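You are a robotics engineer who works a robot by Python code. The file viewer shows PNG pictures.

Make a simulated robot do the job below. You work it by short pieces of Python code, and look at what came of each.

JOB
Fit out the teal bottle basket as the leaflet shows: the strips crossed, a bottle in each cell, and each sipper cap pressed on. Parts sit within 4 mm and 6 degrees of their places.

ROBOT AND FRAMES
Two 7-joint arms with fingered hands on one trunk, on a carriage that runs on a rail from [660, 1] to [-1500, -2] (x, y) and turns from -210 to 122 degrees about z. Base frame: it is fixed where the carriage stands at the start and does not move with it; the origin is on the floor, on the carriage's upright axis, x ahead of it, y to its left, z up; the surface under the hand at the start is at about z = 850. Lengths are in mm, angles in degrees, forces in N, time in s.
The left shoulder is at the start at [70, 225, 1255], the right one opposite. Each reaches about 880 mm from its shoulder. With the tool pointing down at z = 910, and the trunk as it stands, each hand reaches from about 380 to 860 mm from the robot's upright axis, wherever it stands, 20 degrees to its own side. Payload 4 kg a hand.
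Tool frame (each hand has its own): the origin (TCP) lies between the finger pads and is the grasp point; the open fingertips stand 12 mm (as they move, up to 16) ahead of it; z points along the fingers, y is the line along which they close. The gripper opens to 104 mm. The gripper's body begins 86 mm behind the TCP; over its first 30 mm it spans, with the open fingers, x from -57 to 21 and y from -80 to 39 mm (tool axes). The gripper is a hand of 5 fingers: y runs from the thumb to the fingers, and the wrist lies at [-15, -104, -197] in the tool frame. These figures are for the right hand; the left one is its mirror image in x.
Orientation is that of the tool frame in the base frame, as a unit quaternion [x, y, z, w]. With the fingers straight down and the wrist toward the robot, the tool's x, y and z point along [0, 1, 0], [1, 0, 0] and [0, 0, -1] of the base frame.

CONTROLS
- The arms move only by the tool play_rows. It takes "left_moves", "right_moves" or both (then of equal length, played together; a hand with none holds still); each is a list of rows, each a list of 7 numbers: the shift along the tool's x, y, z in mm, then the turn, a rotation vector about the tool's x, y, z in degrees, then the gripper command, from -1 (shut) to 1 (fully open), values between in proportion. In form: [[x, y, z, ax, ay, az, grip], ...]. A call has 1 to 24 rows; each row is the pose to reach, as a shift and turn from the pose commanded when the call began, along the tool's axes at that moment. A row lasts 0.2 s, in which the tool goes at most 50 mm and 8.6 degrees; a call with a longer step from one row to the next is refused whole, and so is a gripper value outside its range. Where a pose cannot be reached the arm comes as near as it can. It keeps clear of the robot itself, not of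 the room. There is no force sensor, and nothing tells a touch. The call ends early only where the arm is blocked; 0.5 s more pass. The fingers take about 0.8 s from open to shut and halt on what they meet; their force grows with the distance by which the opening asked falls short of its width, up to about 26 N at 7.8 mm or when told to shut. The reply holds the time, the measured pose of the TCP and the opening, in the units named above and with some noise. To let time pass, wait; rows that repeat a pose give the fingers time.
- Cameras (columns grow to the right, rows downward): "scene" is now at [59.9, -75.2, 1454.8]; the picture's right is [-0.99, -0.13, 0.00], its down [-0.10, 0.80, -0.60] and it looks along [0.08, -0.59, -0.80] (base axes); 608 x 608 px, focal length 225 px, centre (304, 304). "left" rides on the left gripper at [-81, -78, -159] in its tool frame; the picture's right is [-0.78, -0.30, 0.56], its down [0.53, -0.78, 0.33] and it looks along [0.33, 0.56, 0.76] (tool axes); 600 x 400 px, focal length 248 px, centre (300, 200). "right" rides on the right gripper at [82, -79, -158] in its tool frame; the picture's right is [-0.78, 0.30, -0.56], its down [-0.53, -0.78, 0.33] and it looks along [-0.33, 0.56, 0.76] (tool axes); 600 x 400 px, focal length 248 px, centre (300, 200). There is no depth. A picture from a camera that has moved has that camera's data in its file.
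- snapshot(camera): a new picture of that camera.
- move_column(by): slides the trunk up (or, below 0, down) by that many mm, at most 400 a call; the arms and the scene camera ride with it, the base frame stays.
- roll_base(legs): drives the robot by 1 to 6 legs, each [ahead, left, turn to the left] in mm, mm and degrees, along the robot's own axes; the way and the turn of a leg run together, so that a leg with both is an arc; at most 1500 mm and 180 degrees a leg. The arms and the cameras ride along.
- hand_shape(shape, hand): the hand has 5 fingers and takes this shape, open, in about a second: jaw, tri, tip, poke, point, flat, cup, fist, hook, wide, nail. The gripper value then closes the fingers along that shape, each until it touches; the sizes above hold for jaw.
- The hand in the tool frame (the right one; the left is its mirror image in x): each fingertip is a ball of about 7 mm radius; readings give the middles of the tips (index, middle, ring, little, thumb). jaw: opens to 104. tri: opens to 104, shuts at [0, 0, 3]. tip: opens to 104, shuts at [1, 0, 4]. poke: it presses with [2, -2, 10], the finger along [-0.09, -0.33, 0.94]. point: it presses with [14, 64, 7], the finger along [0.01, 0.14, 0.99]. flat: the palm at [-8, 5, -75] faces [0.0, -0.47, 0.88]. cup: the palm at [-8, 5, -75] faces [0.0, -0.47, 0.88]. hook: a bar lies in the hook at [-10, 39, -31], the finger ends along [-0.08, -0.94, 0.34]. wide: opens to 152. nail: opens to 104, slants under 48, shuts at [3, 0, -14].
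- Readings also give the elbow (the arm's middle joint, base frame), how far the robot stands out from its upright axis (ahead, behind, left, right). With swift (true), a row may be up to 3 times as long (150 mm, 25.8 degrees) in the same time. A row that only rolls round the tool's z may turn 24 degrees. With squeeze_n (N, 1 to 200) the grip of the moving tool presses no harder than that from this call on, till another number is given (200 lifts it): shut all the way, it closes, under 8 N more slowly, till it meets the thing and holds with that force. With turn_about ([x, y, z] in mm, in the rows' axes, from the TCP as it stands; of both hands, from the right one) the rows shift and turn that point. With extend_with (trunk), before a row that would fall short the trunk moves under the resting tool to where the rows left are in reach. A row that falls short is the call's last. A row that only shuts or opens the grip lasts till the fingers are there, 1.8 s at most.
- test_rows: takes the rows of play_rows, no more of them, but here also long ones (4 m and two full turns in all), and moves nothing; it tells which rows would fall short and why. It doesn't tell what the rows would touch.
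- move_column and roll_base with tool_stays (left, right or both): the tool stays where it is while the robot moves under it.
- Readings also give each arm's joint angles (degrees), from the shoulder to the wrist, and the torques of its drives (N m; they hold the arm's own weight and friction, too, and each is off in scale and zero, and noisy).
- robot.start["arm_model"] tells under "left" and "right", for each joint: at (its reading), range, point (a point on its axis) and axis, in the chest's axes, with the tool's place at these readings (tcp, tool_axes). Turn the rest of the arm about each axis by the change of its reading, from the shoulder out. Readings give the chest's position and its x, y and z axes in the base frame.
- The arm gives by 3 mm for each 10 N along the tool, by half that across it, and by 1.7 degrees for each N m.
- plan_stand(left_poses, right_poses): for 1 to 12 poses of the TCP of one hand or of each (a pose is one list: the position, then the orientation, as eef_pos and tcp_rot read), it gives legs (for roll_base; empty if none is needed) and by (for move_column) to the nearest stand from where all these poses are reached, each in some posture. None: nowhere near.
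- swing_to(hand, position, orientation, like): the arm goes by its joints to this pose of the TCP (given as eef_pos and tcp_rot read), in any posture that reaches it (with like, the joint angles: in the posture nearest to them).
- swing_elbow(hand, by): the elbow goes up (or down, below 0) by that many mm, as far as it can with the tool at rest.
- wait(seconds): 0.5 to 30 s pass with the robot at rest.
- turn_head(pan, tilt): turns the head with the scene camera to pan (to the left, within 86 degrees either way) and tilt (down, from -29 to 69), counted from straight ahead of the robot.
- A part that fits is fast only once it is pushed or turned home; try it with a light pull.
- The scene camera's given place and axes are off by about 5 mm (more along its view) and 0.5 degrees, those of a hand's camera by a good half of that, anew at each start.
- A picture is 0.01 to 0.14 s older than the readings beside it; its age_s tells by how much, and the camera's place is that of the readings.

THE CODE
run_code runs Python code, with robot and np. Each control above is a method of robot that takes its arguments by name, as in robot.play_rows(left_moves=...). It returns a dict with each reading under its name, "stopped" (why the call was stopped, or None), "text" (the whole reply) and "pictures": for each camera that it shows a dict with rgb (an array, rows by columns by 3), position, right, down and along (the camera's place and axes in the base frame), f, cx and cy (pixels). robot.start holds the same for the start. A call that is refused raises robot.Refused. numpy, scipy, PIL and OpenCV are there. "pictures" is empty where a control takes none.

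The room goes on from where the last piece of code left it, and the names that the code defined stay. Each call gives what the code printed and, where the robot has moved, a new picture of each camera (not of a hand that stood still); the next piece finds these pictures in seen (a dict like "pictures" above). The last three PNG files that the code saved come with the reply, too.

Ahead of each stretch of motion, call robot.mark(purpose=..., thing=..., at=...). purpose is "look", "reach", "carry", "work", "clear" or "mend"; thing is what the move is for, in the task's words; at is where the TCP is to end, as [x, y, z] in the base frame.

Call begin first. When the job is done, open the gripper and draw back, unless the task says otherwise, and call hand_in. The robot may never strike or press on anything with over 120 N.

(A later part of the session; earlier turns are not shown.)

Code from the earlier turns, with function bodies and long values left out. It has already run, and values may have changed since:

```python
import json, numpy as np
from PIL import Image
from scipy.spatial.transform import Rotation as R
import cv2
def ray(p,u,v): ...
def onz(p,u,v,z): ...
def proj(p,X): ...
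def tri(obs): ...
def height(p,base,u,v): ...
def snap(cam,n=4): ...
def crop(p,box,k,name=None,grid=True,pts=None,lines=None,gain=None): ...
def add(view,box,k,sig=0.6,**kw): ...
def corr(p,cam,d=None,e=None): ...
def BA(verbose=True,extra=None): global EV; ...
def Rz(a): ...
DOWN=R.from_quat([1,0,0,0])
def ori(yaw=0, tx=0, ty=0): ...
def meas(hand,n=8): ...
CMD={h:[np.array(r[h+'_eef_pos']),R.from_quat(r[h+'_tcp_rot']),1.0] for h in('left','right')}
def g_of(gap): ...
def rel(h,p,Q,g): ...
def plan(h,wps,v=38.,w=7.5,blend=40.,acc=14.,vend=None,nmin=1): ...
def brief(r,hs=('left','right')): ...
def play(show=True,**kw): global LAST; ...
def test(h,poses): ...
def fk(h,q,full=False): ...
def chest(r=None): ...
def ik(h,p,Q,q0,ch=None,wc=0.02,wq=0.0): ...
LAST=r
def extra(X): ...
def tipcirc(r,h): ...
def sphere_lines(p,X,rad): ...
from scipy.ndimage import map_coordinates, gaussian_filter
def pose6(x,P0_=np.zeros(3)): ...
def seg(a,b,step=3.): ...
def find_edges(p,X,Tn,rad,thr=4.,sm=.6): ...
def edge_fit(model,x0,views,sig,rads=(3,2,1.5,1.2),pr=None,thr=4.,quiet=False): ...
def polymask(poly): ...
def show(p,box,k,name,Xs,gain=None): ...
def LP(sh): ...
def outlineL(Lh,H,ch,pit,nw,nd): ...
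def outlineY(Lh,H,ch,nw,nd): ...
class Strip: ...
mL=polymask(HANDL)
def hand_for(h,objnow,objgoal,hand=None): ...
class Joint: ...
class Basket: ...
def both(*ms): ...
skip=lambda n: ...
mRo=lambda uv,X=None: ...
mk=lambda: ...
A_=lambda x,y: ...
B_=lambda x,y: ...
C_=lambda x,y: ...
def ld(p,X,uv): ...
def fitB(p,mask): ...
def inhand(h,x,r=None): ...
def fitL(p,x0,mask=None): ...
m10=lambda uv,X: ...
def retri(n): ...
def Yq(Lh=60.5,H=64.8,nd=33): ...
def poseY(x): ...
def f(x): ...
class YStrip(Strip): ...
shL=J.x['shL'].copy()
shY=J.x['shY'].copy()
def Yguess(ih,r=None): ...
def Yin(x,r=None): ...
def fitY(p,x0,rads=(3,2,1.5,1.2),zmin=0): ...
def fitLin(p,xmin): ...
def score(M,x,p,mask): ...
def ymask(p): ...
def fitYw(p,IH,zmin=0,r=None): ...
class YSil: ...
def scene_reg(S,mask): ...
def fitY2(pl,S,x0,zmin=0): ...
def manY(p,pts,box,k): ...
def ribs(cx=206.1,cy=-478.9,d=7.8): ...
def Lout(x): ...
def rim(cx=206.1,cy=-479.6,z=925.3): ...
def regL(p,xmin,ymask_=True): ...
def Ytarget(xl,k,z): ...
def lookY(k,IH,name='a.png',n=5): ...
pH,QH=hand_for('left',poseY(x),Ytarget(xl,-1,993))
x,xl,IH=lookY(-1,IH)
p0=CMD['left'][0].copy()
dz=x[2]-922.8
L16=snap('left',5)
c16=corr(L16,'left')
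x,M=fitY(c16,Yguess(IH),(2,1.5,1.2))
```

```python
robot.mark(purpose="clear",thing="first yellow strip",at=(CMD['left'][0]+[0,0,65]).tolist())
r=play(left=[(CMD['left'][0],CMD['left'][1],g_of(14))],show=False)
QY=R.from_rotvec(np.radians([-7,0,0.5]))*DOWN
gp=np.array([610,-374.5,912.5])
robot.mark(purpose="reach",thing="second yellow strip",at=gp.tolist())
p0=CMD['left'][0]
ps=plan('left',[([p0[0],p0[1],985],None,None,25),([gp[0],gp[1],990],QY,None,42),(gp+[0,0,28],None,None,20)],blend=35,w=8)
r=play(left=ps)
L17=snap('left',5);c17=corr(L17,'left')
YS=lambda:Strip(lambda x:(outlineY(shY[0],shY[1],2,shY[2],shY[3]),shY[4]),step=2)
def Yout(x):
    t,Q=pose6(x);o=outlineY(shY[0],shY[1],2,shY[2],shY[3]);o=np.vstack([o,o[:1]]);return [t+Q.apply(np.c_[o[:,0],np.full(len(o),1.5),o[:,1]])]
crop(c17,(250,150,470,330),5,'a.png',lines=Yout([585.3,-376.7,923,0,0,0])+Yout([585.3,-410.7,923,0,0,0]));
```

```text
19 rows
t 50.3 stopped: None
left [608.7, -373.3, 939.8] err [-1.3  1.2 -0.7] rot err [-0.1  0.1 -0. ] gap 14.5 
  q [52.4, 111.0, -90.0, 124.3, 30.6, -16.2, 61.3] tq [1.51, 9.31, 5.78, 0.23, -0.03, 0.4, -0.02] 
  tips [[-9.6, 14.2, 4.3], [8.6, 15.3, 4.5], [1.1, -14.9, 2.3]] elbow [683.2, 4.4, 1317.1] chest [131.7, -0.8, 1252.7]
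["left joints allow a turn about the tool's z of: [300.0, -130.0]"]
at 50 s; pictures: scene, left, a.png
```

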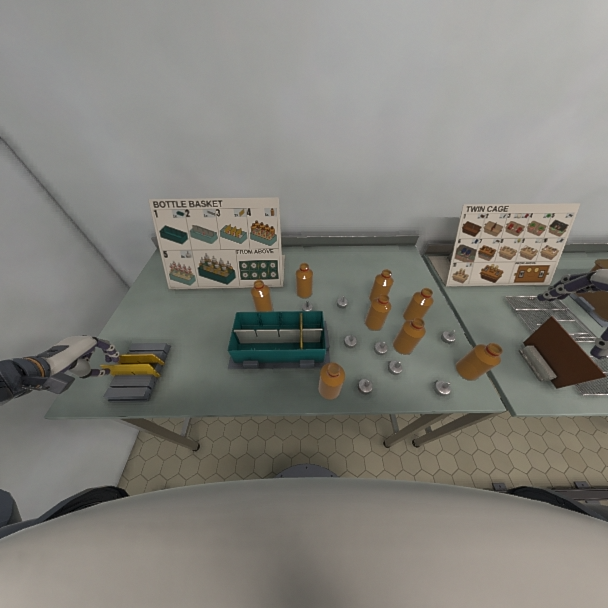

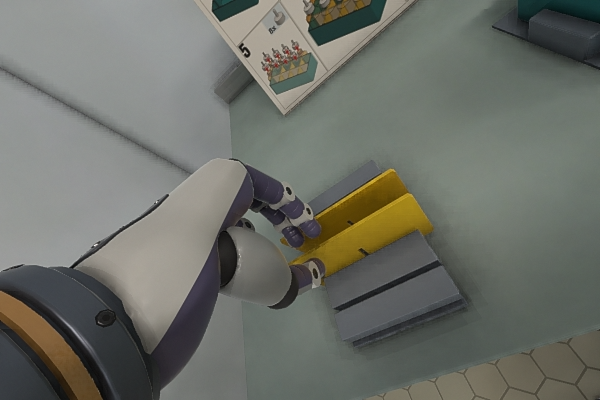

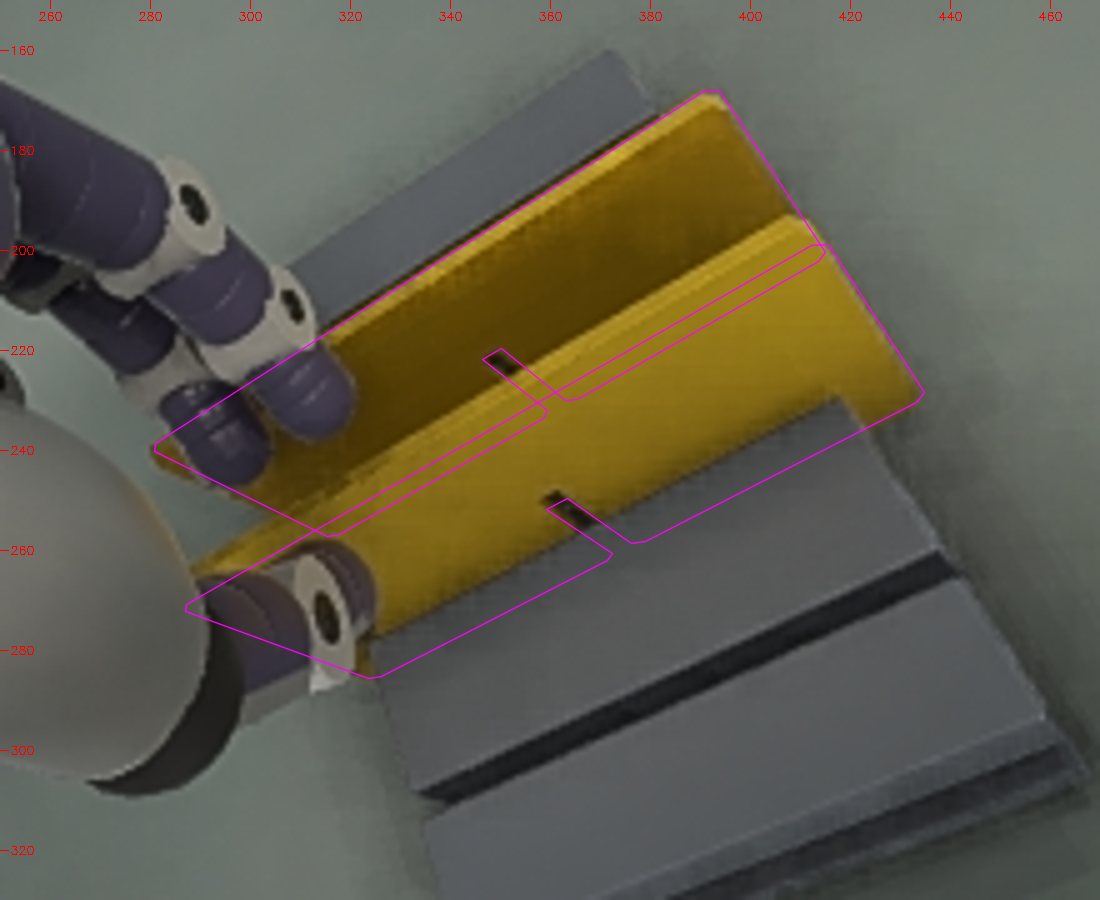

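```python
gp=np.array([611,-378.3,913.])
r=play(left=plan('left',[(gp+[0,0,20],None,None,10),(gp,None,None,10)],blend=3))
r=play(left=[(gp,QY,-1)],squeeze_n=13)
L18=snap('left',3);crop(L18,(250,150,470,330),5,'a.png')
pH,QH=hand_for('left',(np.array([585.2,-378,923]),R.identity()),([207.5,-480,1000],Rz(-90)))
p0=CMD['left'][0]
ps=plan('left',[(p0+[0,0,32],None,None,14),(p0+[0,0,105],None,None,30),(pH+[25,5,22],QH,None,42),(pH,QH,None,15)],blend=25,w=8)
print(len(ps),pH);t=test('left',ps[:24])
```

```text
4 rows
t 51.5 stopped: None
left [612.3, -378.6, 913.7] err [ 1.3 -0.3  0.7] rot err [-0.2  0.1  0.1] gap 14.3 
  q [58.5, 107.5, -98.3, 121.2, 22.8, -16.3, 66.4] tq [2.69, 7.45, 5.36, 0.73, -0.27, 0.16, 0.05] 
  tips [[-9.6, 14.2, 4.3], [8.7, 12.9, 2.7], [1.1, -14.9, 2.3]] elbow [684.8, -5.9, 1294.8] chest [131.0, 0.5, 1252.3]
["left joints allow a turn about the tool's z of: [10.0, -130.0]"]
1 rows
t 52.6 stopped: None
left [611.8, -378.7, 913.8] err [ 0.8 -0.4  0.8] rot err [-0.1  0.1 -0. ] gap 0.0 
  q [58.3, 107.4, -98.1, 121.2, 23.0, -16.3, 66.3] tq [2.65, 7.72, 5.43, 0.78, -0.23, 0.27, 0.05] 
  tips [[-7.4, 4.8, 4.1], [7.9, 5.4, 4.6], [0.0, -8.2, 2.1]] elbow [683.7, -6.2, 1295.5] chest [131.2, -0.4, 1252.9]
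["left joints allow a turn about the tool's z of: [10.0, -130.0]"]
19 [ 207.2 -505.8  990. ]
every row is in reach
left fingertips at the last pose, as now bent (base frame): [[202.0, -498.0, 987.0], [202.0, -514.0, 986.0], [221.0, -531.0, 1046.0], [223.0, -542.0, 1052.0], [215.0, -506.0, 986.0]]
at 53 s; pictures: scene, left, a.png
```

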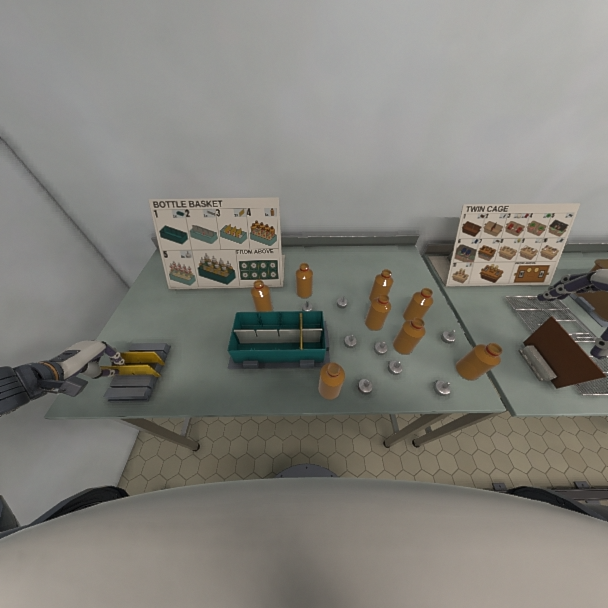

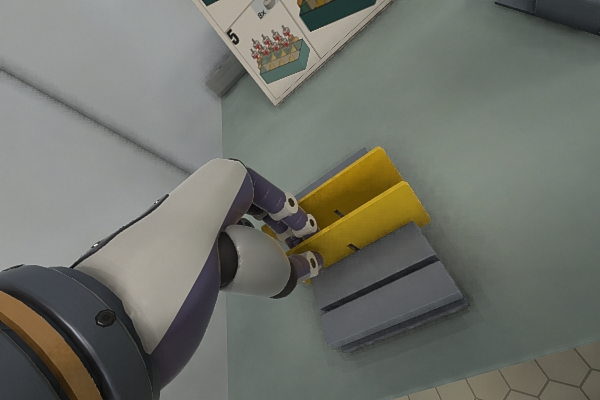

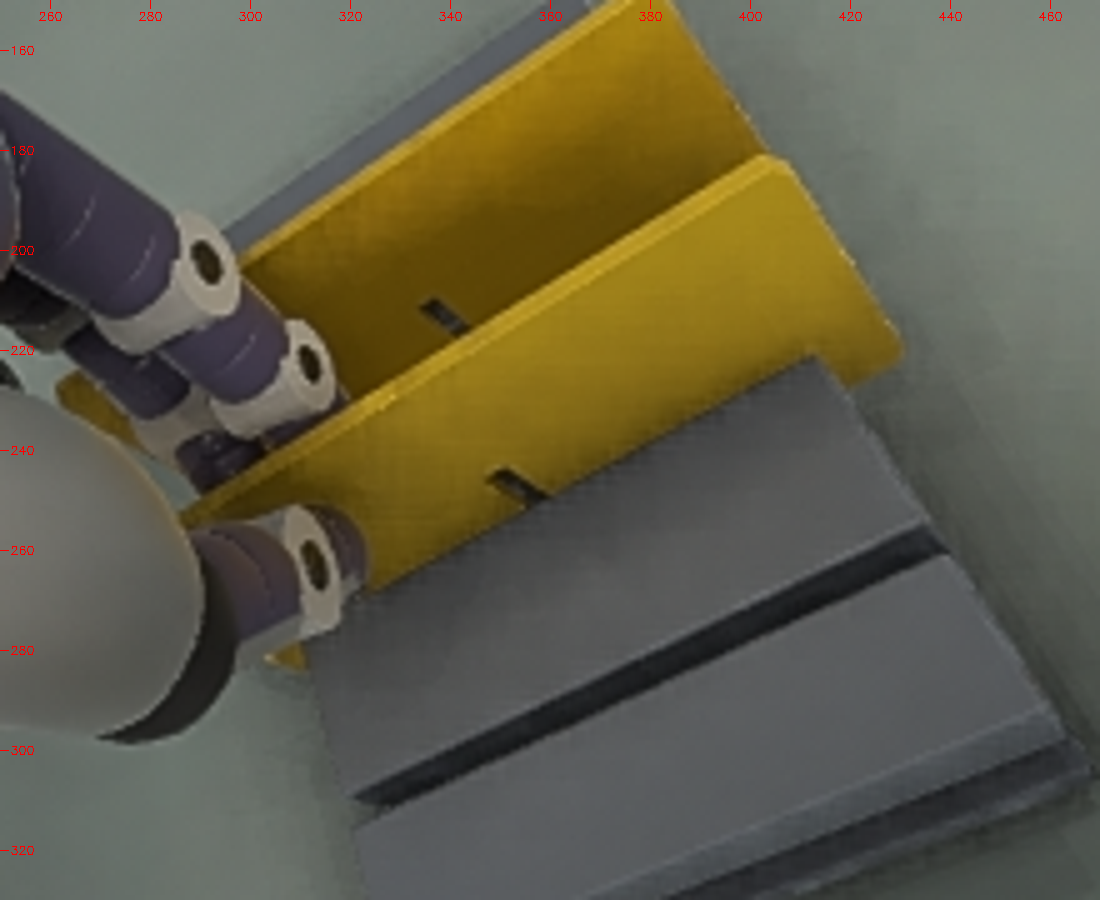

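```python
robot.mark(purpose="carry",thing="second yellow strip",at=pH.tolist())
r=play(left=ps)
ymask0=ymask
IH=(np.array([-26,-1,-12.5]),R.from_rotvec(np.radians([8,0,2]))*DOWN)
x,xl,IH=lookY(0,IH);crop(snap('scene'),(250,295,310,360),14,'b.png',gain=1.5);
```

```text
19 rows
t 56.9 stopped: None
left [207.1, -505.8, 989.3] err [-0.1 -0.  -0.7] rot err [-0.1 -0.1  0.2] gap 0.0 
  q [-65.1, 146.7, 39.3, 100.3, -10.8, 28.5, 93.6] tq [15.36, 1.45, 6.14, -1.59, 0.46, -0.21, 0.05] 
  tips [[-9.3, 4.6, 4.0], [7.9, 5.4, 4.6], [-0.5, -7.5, 3.4]] elbow [528.6, -347.4, 1360.9] chest [130.3, -0.4, 1255.1]
["left joints allow a turn about the tool's z of: [0.0, -20.0]"]
l 199 of 399 median |res| 0.12
l 144 of 372 median |res| 0.02
Y [ 206.65 -482.79 1003.55    0.9    -4.85   -0.77] 
L [ 209.38 -480.5   922.47   -0.15   -0.11    0.25] 
in hand [-23.01   1.87 -14.15] [11.75 -0.99  1.45] 
lower edge off (near,mid,far) [[3.8, -1.2, 1.2], [2.9, -1.2, 0.2], [1.9, -1.2, -0.7]] z 938.9
at 57 s; pictures: scene, left, a.png, b.png
```

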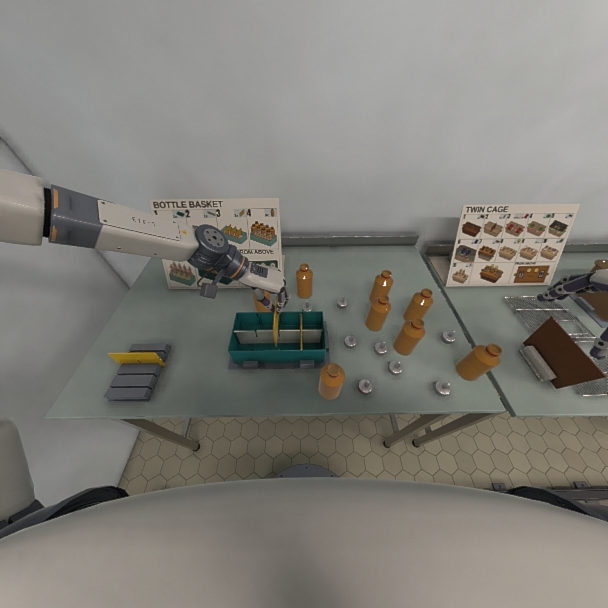

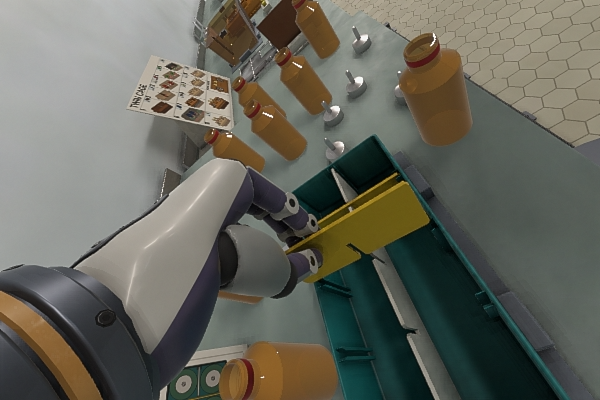

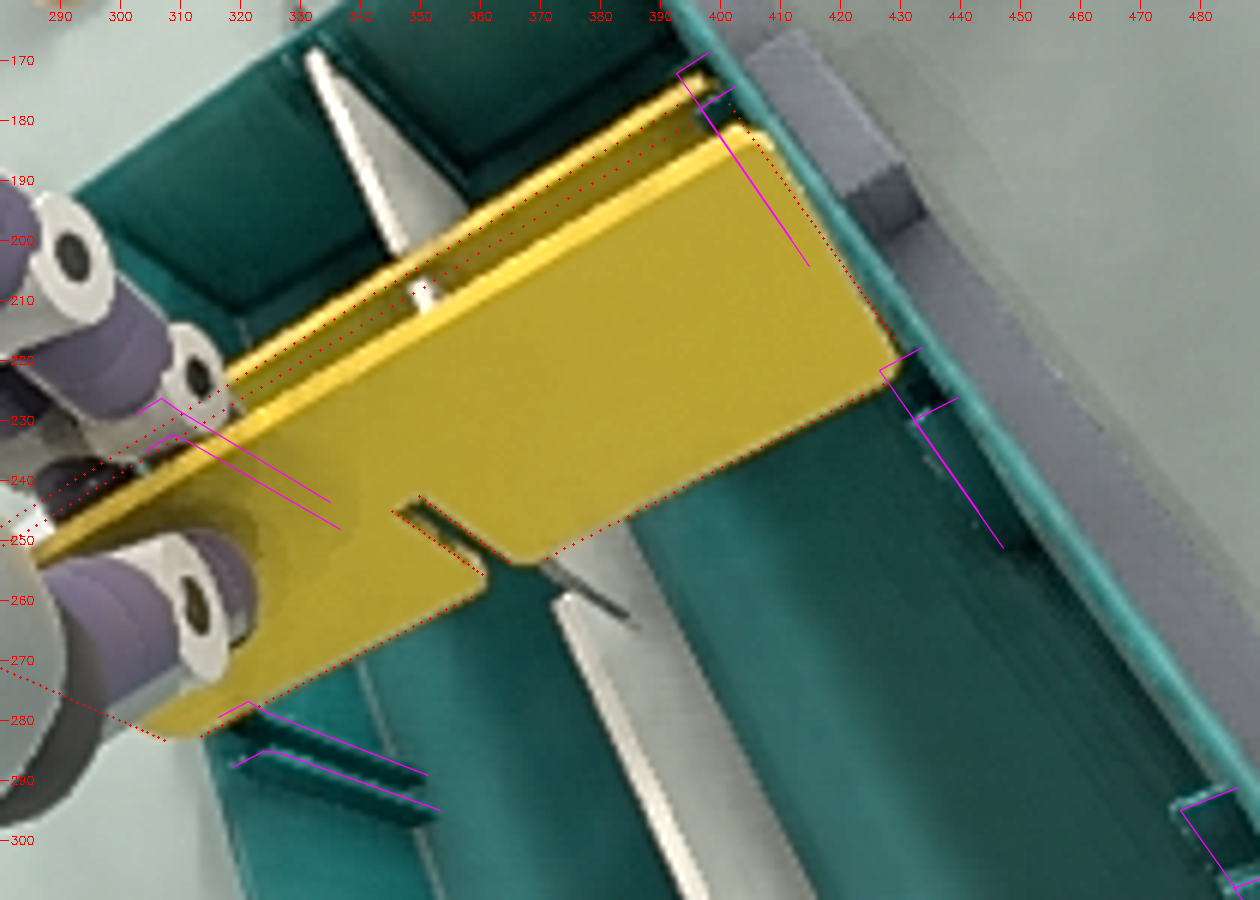

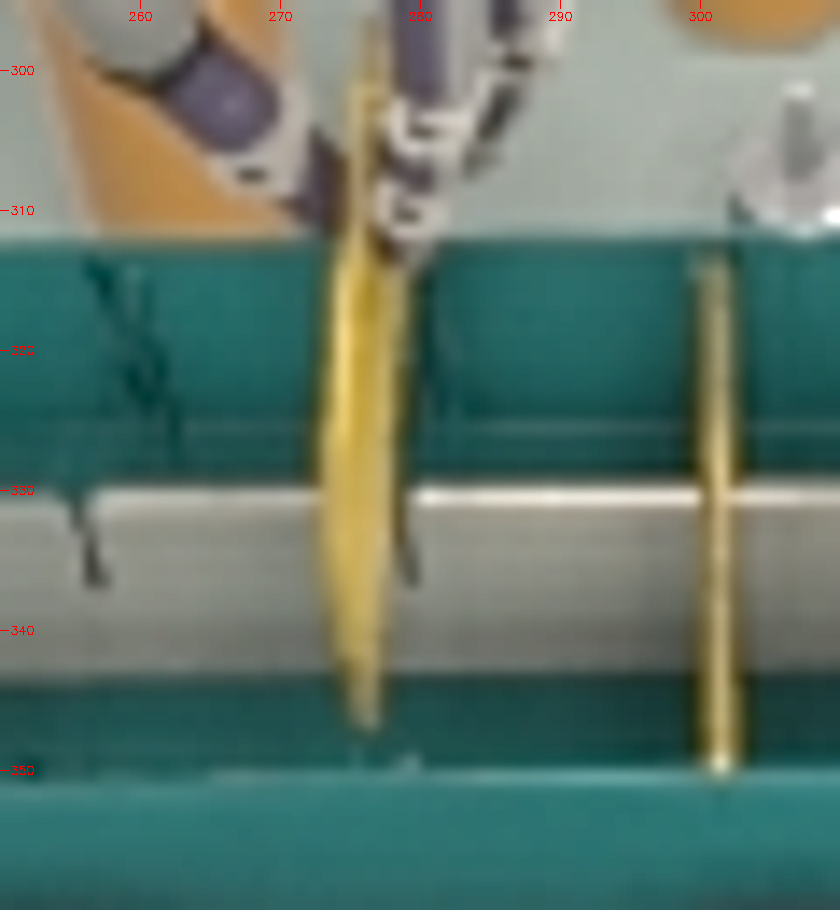

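```python
def fitYm(c,IH,r=None,wide=True):
    piv=np.array([0,0,3.5]);Ms=YSil();x0=Yguess(IH,r);Ms(x0,'l',c);cands=[]
    im=gaussian_filter(c['rgb'].astype(float),(.8,.8,0));gy,gx=np.gradient(im,axis=(0,1));G=np.sqrt(np.sqrt((gx**2+gy**2).sum(2)))
    X0,_=Ms(x0,'l',c);ok=mL(proj(c,X0),X0)
    rg=np.random.default_rng(0)
    for i in range(1500):
        d=rg.normal(size=6)*np.array([3,1.5,3,1,1,1])*(1 if wide else .4)*(i>0)
        D=R.from_rotvec(np.radians(d[:3]));x=Yguess((piv+D.apply(IH[0]-piv)+d[3:],D*IH[1]),r)
        uv=proj(c,Ms(x,'l',c)[0][ok])-.5;cands.append((map_coordinates(G,[uv[:,1],uv[:,0]],order=1).sum(),x))
    cands.sort(key=lambda a:-a[0]);out=[]
    for _,x in cands[:6]:
        x=edge_fit(Ms,x,{'l':(c,mL,1)},[3,3,3,5,5,5],rads=(1.5,1.2,1.),quiet=True);out.append((score(Ms,x,c,mL),x))
    out.sort(key=lambda a:-a[0]);print('scores',[round(a[0]) for a in out],'of',ok.sum());return out[0][1],Ms
def lookY(k,IH,name='a.png',n=5,wide=True):
    L=snap('left',n);c=corr(L,'left');x,Ms=fitYm(c,IH,wide=wide)
    xl,_=regL(c,207+k*63.7+3);IH2=Yin(x);tg,Qg=Ytarget(xl,k,x[2]);t,Q=poseY(x)
    B=t+Q.apply([[-shY[0],0,-shY[1]],[0,0,-shY[1]],[shY[0],0,-shY[1]]]);G=tg+Qg.apply([[-shY[0],0,-shY[1]],[0,0,-shY[1]],[shY[0],0,-shY[1]]])
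    print('Y',x,'\nL',xl,'\nin hand',IH2[0],np.degrees((IH2[1]*DOWN.inv()).as_rotvec()),'\nlower edge off (near,mid,far)',(B-G).round(1).tolist(),'z',B[1,2].round(1))
    a=crop(c,(280,160,490,310),6,None,gain=1.6,lines=ribs(xl[0]-.4,xl[1]))
    for q in (proj(c,Ms(x,'l',c)[0])-[280,160])*6: cv2.circle(a,(int(round(q[0])),int(round(q[1]))),1,(255,0,0),-1)
    Image.fromarray(a).save(name)
    return x,xl,IH2
IH=(np.array([-26,-1,-12.5]),R.from_rotvec(np.radians([8,0,2]))*DOWN)
x,xl,IH=lookY(0,IH)
pH,QH=hand_for('left',poseY(x),Ytarget(xl,0,993))
test('left',[(pH,QH,-1),(pH-[0,0,35],QH,-1),(pH-[0,0,71],QH,-1),(pH,QH,-1),([610,-409,990],QY,-1),([610,-409,913],QY,-1)]);
```

```text
scores [202, 202, 185, 164, 164, 164] of 237
l 144 of 372 median |res| 0.02
Y [ 209.82 -481.14 1000.35   -1.4    -0.63    0.31] 
L [ 209.38 -480.5   922.47   -0.15   -0.11    0.24] 
in hand [-24.61  -1.69 -11.35] [7.52 1.34 0.5 ] 
lower edge off (near,mid,far) [[1.1, -2.1, -1.5], [1.3, -2.1, 0.0], [1.4, -2.1, 1.5]] z 935.5
left hand would fall short: row 2, 3, 4 (row 2: joint 1, 2 at its end (1 is at the shoulder); short by 36.0 mm and 0.0 degrees; another posture of the arm reaches the last pose; with extend_with the robot looks for a place from which the rows are in reach)
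left fingertips at the last pose, as now bent (base frame): [[600.0, -415.0, 909.0], [618.0, -414.0, 909.0], [635.0, -397.0, 977.0], [647.0, -395.0, 983.0], [609.0, -401.0, 909.0]]
at 57 s; pictures: scene, a.png
```

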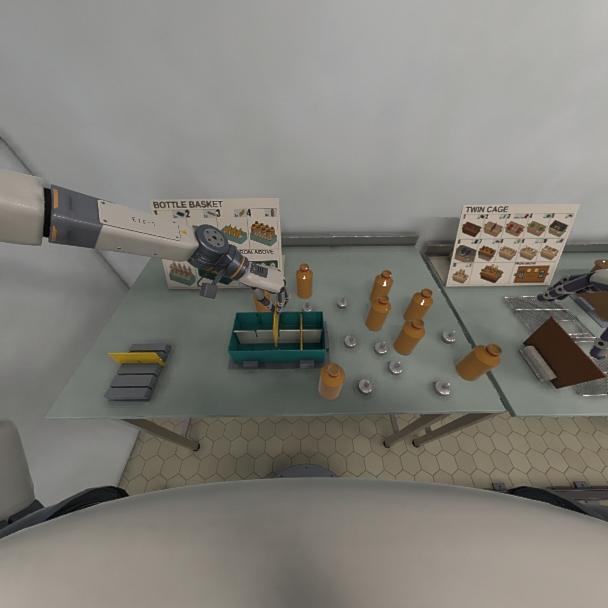

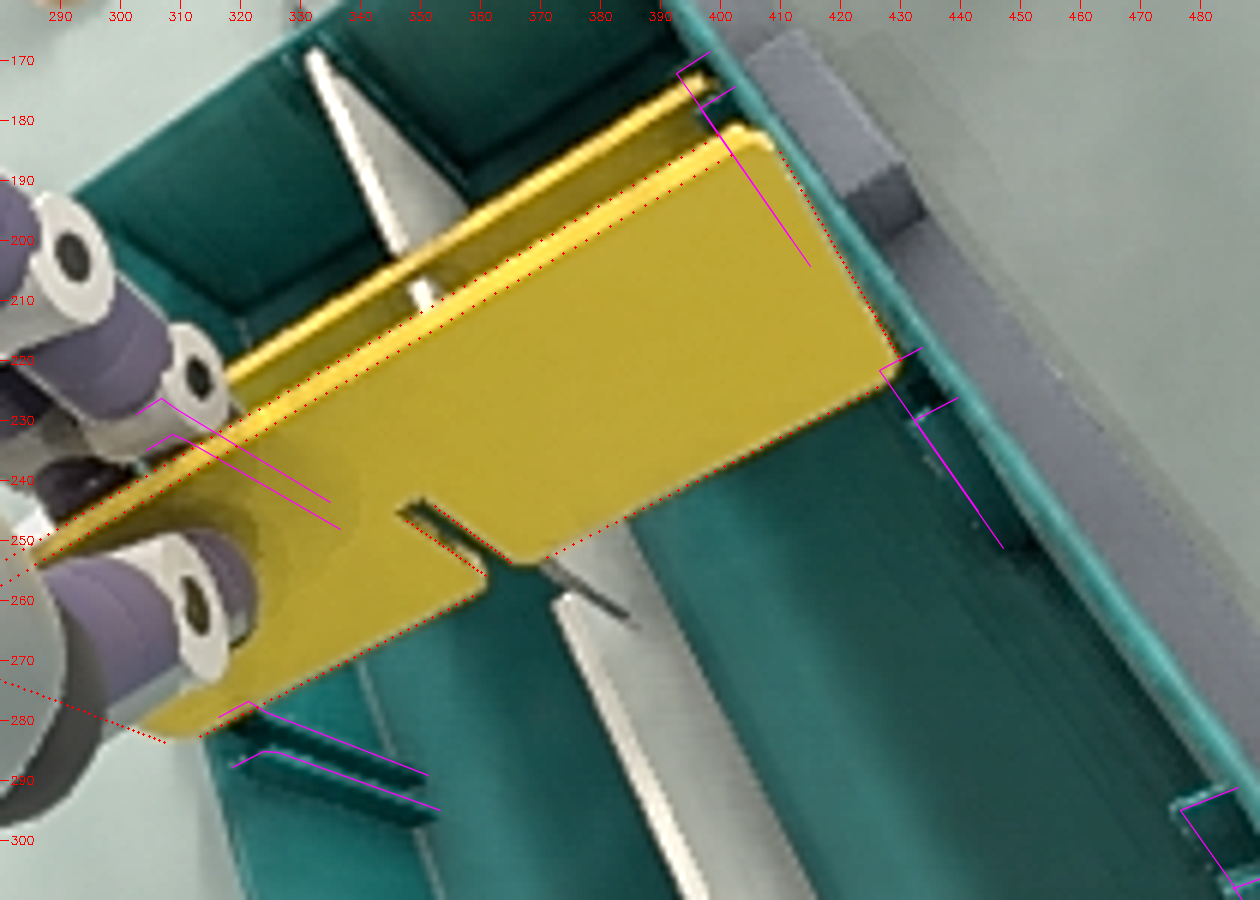

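```python
pH,QH=hand_for('left',poseY(x),Ytarget(xl,0,997))
robot.mark(purpose="carry",thing="second yellow strip",at=(pH-[0,0,74]).tolist())
r=play(left=plan('left',[(pH,QH,None,8)],nmin=2))
x,xl,IH=lookY(0,IH,wide=False);crop(snap('scene'),(250,295,310,360),14,'b.png',gain=1.5);
```

```text
2 rows
t 57.9 stopped: None
left [206.8, -505.2, 985.5] err [ 0.3 -0.2 -0.6] rot err [ 0.1  0.1 -0. ] gap 0.0 
  q [-66.4, 146.6, 40.0, 99.0, -10.1, 30.5, 93.2] tq [15.42, 1.55, 5.56, -1.2, 0.49, -0.17, -0.05] 
  tips [[-9.3, 4.6, 4.0], [7.9, 5.4, 4.6], [-0.5, -7.5, 3.4]] elbow [527.3, -346.5, 1358.2] chest [130.3, -0.3, 1254.8]
["left joints allow a turn about the tool's z of: [0.0, -20.0]"]
scores [188, 188, 188, 188, 188, 188] of 234
l 147 of 381 median |res| 0.02
Y [ 209.59 -480.51  998.4     0.21   -0.03   -0.1 ] 
L [ 208.76 -480.93  922.5     0.14   -0.12    0.12] 
in hand [-25.02  -1.26 -12.5 ] [7.74 1.32 0.49] 
lower edge off (near,mid,far) [[1.2, 0.8, 0.2], [1.0, 0.8, 0.0], [0.8, 0.8, -0.2]] z 933.5
at 58 s; pictures: scene, left, a.png, b.png
```

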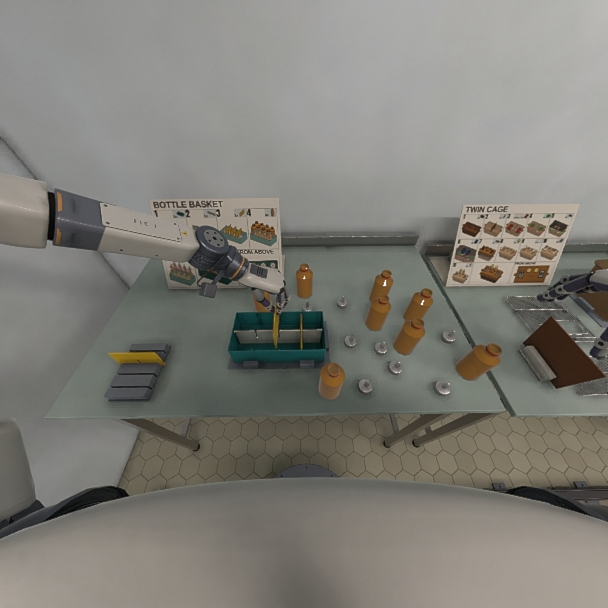

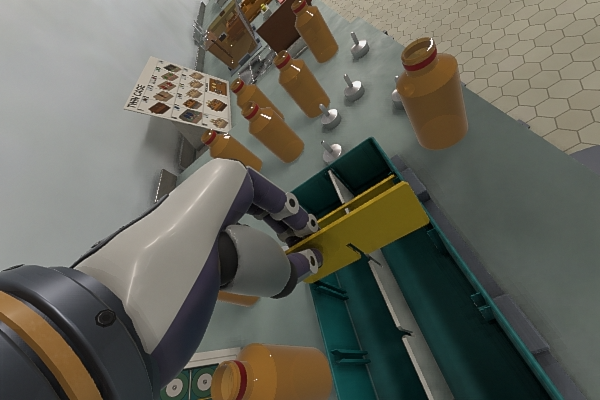

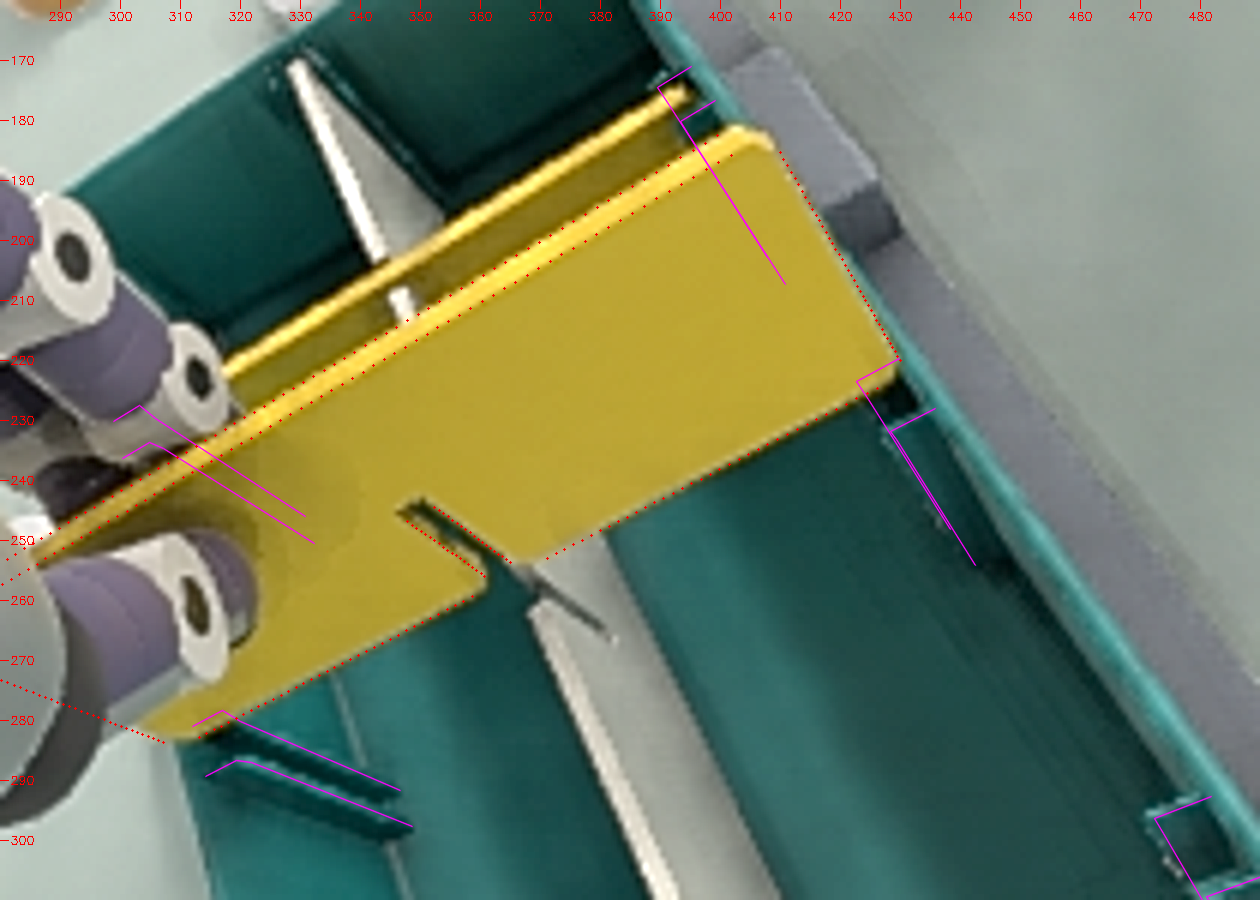

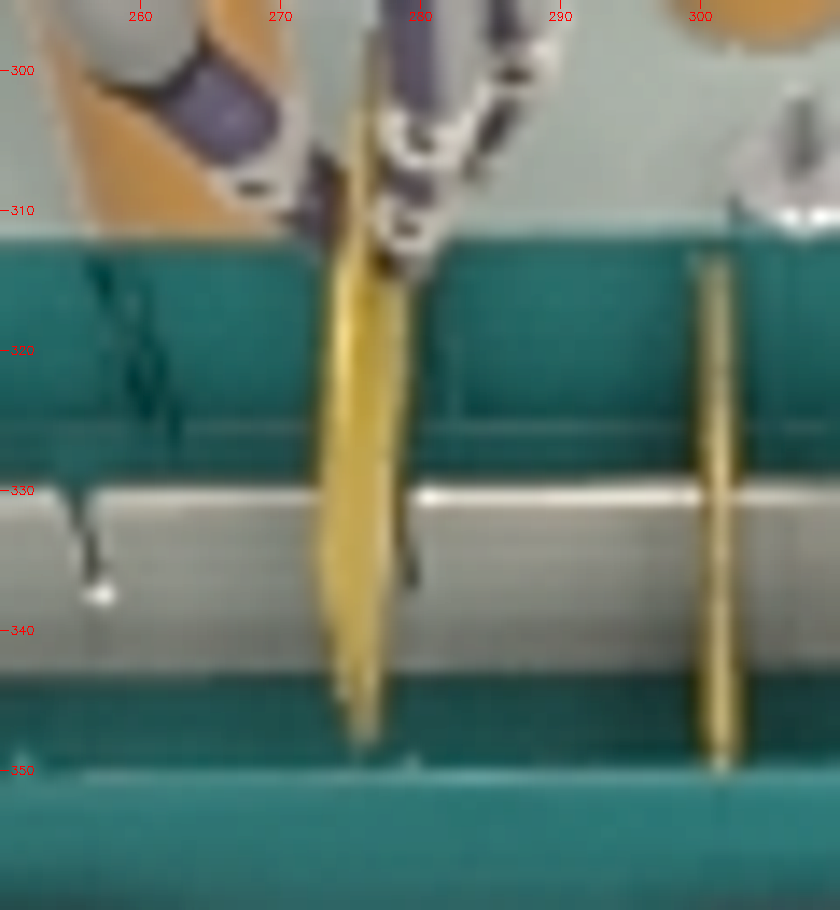

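```python
def column(by,**kw):
    global LAST
    z0=LAST['chest position'][2];r=robot.move_column(by=by,**kw);LAST=r
    for h in CMD:
        if kw.get('tool_stays') not in(h,'both'): CMD[h][0]=CMD[h][0]+[0,0,by]
    brief(r);return r
r=column(-18)
x,xl,IH=lookY(0,IH,wide=False)
```

```text
t 58.9 stopped: None
left [207.6, -505.9, 969.7] err [ 1.1 -0.9  1.6] rot err [-0.1 -0.   0.1] gap 0.0 
  q [-66.3, 146.7, 39.9, 98.9, -9.7, 30.4, 92.9] tq [13.23, 2.98, 4.97, -0.14, 0.5, 0.64, 0.05] 
  tips [[-10.7, 4.0, 4.6], [7.2, 5.1, 4.2], [-0.5, -7.5, 3.4]] elbow [529.4, -350.2, 1339.9] chest [132.1, 0.5, 1236.9]
right [-327.2, -351.9, 1114.7] err [-0.4 -1.2  1.4] rot err [ 0.  0. -0.] gap 103.7 
  q [-13.4, 58.5, 54.4, 130.4, 74.7, -102.2, 13.6] tq [3.55, 12.63, 6.88, 1.76, -0.26, 1.11, 0.04] 
  tips [[5.9, 57.9, 3.6], [-10.8, 58.8, 4.0], [0.1, -58.7, 1.3]] elbow [-393.9, -36.7, 1075.8] chest [132.1, 0.5, 1236.9]
scores [198, 198, 198, 197, 197, 197] of 236
l 148 of 401 median |res| 0.01
Y [ 210.77 -481.94  983.3     4.05    0.9    -0.9 ] 
L [ 208.89 -479.23  922.44    0.07   -0.12    0.18] 
in hand [-24.24  -1.61 -13.37] [ 6.75 -2.81  1.21] 
lower edge off (near,mid,far) [[2.1, 1.8, 4.5], [1.0, 2.0, 0.2], [-0.1, 2.1, -4.1]] z 918.6
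at 59 s; pictures: scene, right, left, a.png
```

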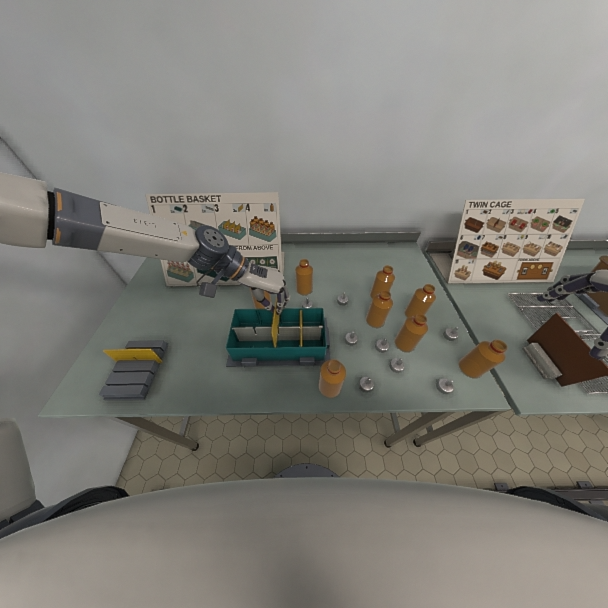

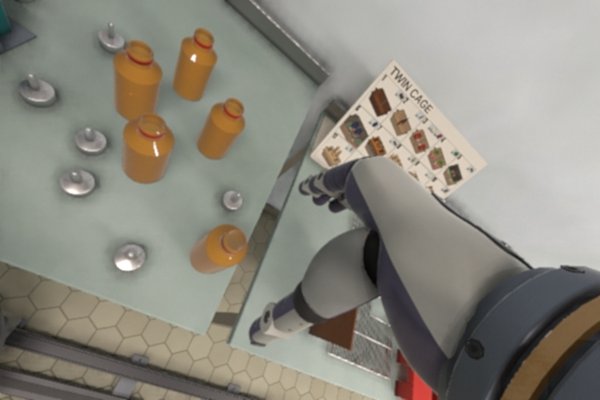

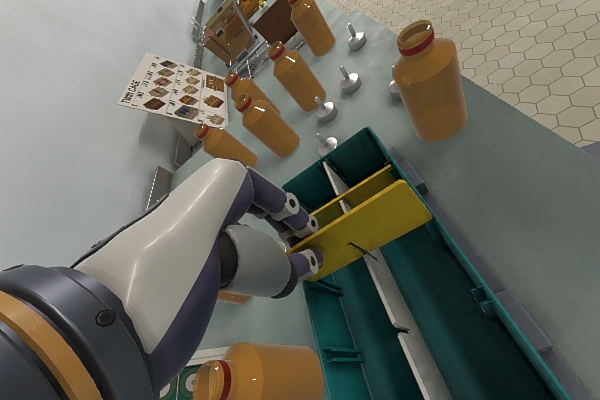

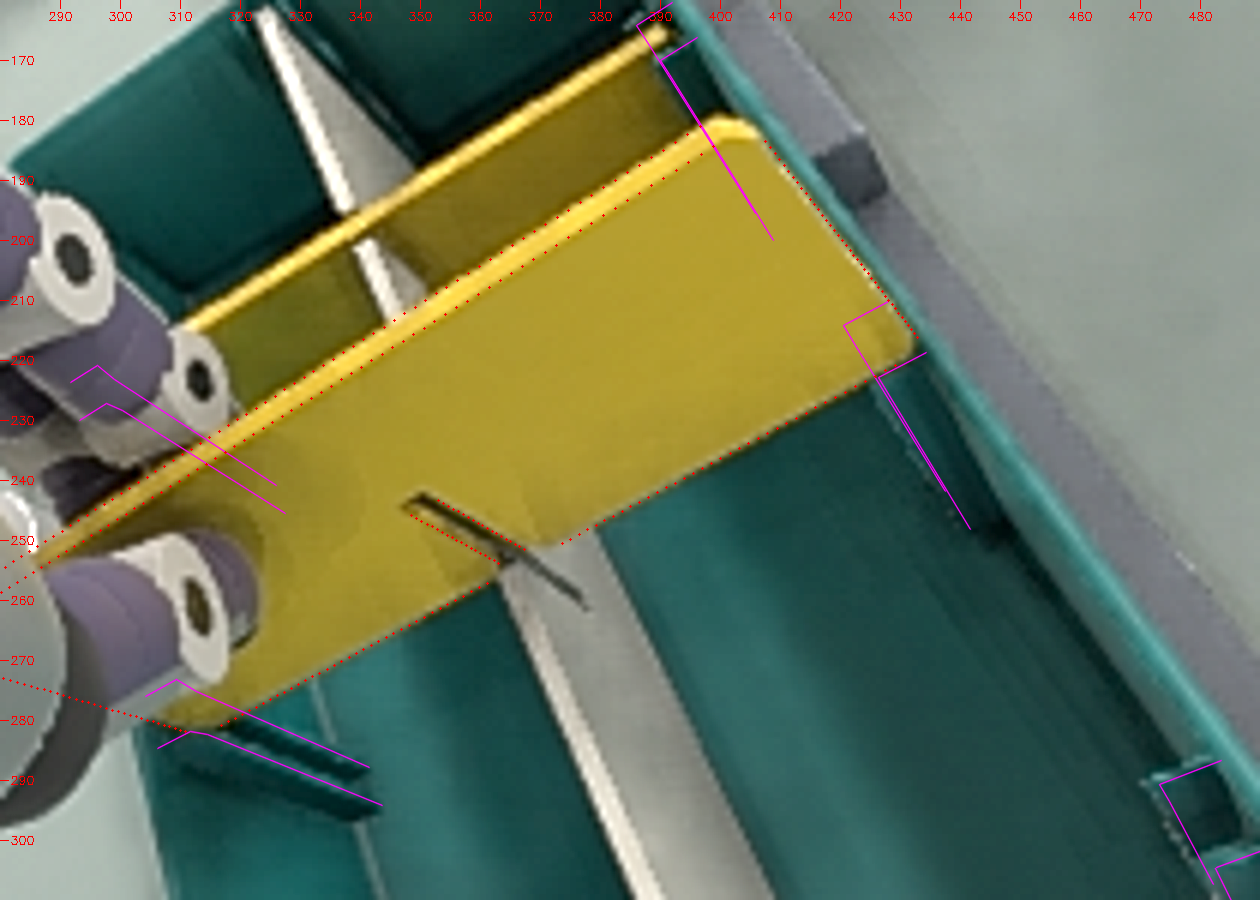

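```python
hand=(np.array(LAST['left_eef_pos']),R.from_quat(LAST['left_tcp_rot']))
tg,Qg=Ytarget(xl,0,989.5)
pH,QH=hand_for('left',poseY(x),(tg+[-.3,-.3,0],Qg))
print(pH-CMD['left'][0])
pH=pH+[0,0,1.]
robot.mark(purpose="mend",thing="second yellow strip",at=pH.tolist())
r=play(left=plan('left',[(pH,QH,None,6)],nmin=2))
x,xl,IH=lookY(0,IH,wide=True)
```

```text
[-1.63  1.22  7.81]
4 rows
t 60.2 stopped: None
left [205.6, -504.2, 977.0] err [ 0.7 -0.4  0.1] rot err [ 0.2 -0.   0.1] gap 0.0 
  q [-63.1, 146.6, 38.2, 103.3, -10.9, 24.7, 93.5] tq [15.11, 2.58, 5.94, -1.89, 0.55, -0.15, 0.02] 
  tips [[-7.9, 4.9, 4.1], [9.8, 5.0, 4.1], [-0.5, -7.5, 3.4]] elbow [528.1, -343.4, 1354.0] chest [132.2, 0.2, 1236.8]
["left joints allow a turn about the tool's z of: [10.0, -20.0]"]
scores [194, 193, 192, 150, 148, 114] of 232
l 147 of 400 median |res| 0.11
Y [ 206.87 -478.25  987.46   -3.01   -3.7     3.48] 
L [ 208.98 -479.15  922.52    0.18   -0.12    0.11] 
in hand [-25.44  -0.55 -11.69] [10.46  0.75 -1.92] 
lower edge off (near,mid,far) [[-1.2, -2.5, -3.1], [2.3, -2.3, 0.2], [5.8, -2.1, 3.5]] z 922.8
at 60 s; pictures: scene, left, a.png
```

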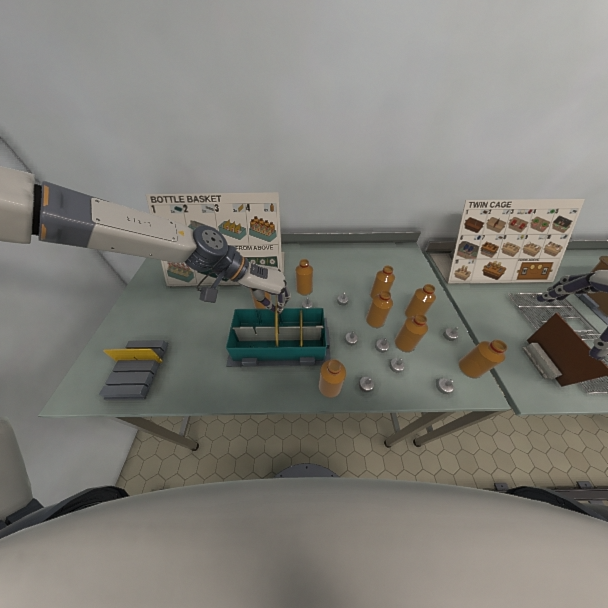

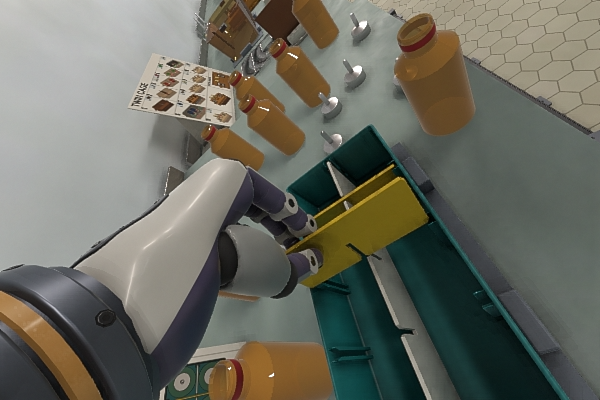

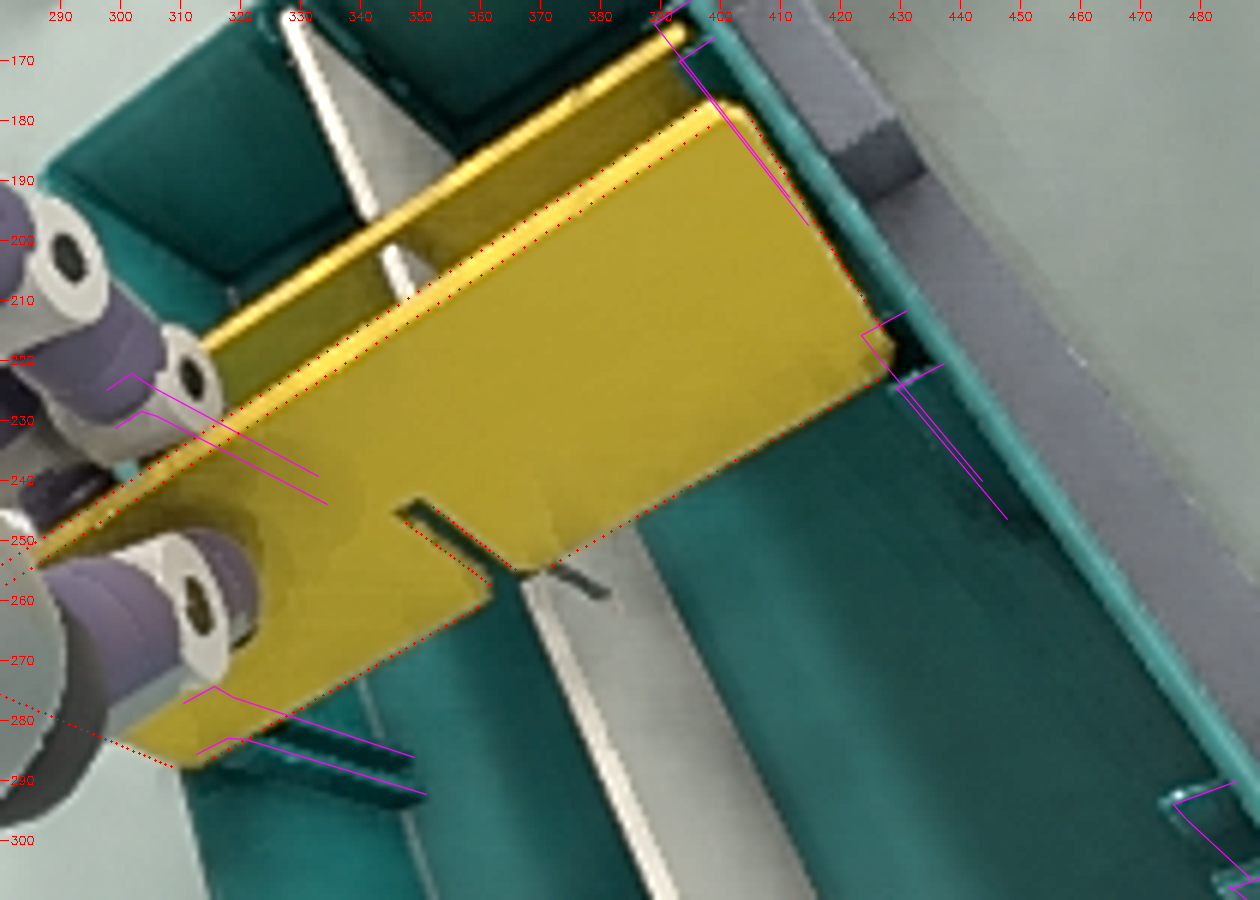

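```python
IH0=(np.array([-25.02,-1.26,-12.5]),R.from_rotvec(np.radians([7.74,1.32,.49]))*DOWN)
def hand_from(IH,goal):
    tg,Qg=goal;Q=Qg*IH[1].inv();return np.array(tg)-Q.apply(IH[0]),Q
pH,QH=hand_from(IH0,Ytarget(xl,0,995))
pH=pH-[.7,-.4,0];print(pH)
r=play(left=plan('left',[(CMD['left'][0]+[0,0,5],None,None,6),(pH,QH,None,8)],blend=2))
x,xl,IH=lookY(0,IH0,wide=True)
```

```text
[ 205.46 -503.6   982.2 ]
4 rows
t 61.2 stopped: None
left [205.9, -503.2, 983.4] err [0.4 0.4 1.2] rot err [-0.1  0.1  0.3] gap 0.0 
  q [-64.1, 146.5, 39.3, 100.4, -9.1, 30.3, 93.8] tq [15.08, 1.34, 5.88, -2.1, 0.64, -0.05, -0.03] 
  tips [[-7.5, 5.8, 4.7], [9.8, 4.2, 4.7], [-0.5, -7.5, 3.4]] elbow [530.7, -343.7, 1349.5] chest [132.0, 0.4, 1236.8]
["left joints allow a turn about the tool's z of: [0.0, -20.0]"]
scores [194, 194, 193, 164, 140, 134] of 233
l 144 of 386 median |res| 0.02
Y [ 205.91 -478.6   993.59    0.08   -0.96    5.  ] 
L [ 208.41 -478.71  922.46    0.43   -0.12    0.26] 
in hand [-24.82   0.97  -9.6 ] [ 8.77  1.48 -4.12] 
lower edge off (near,mid,far) [[-6.4, 0.1, 0.1], [-1.3, 0.4, 0.0], [3.8, 0.6, -0.0]] z 928.7
at 61 s; pictures: scene, left, a.png
```

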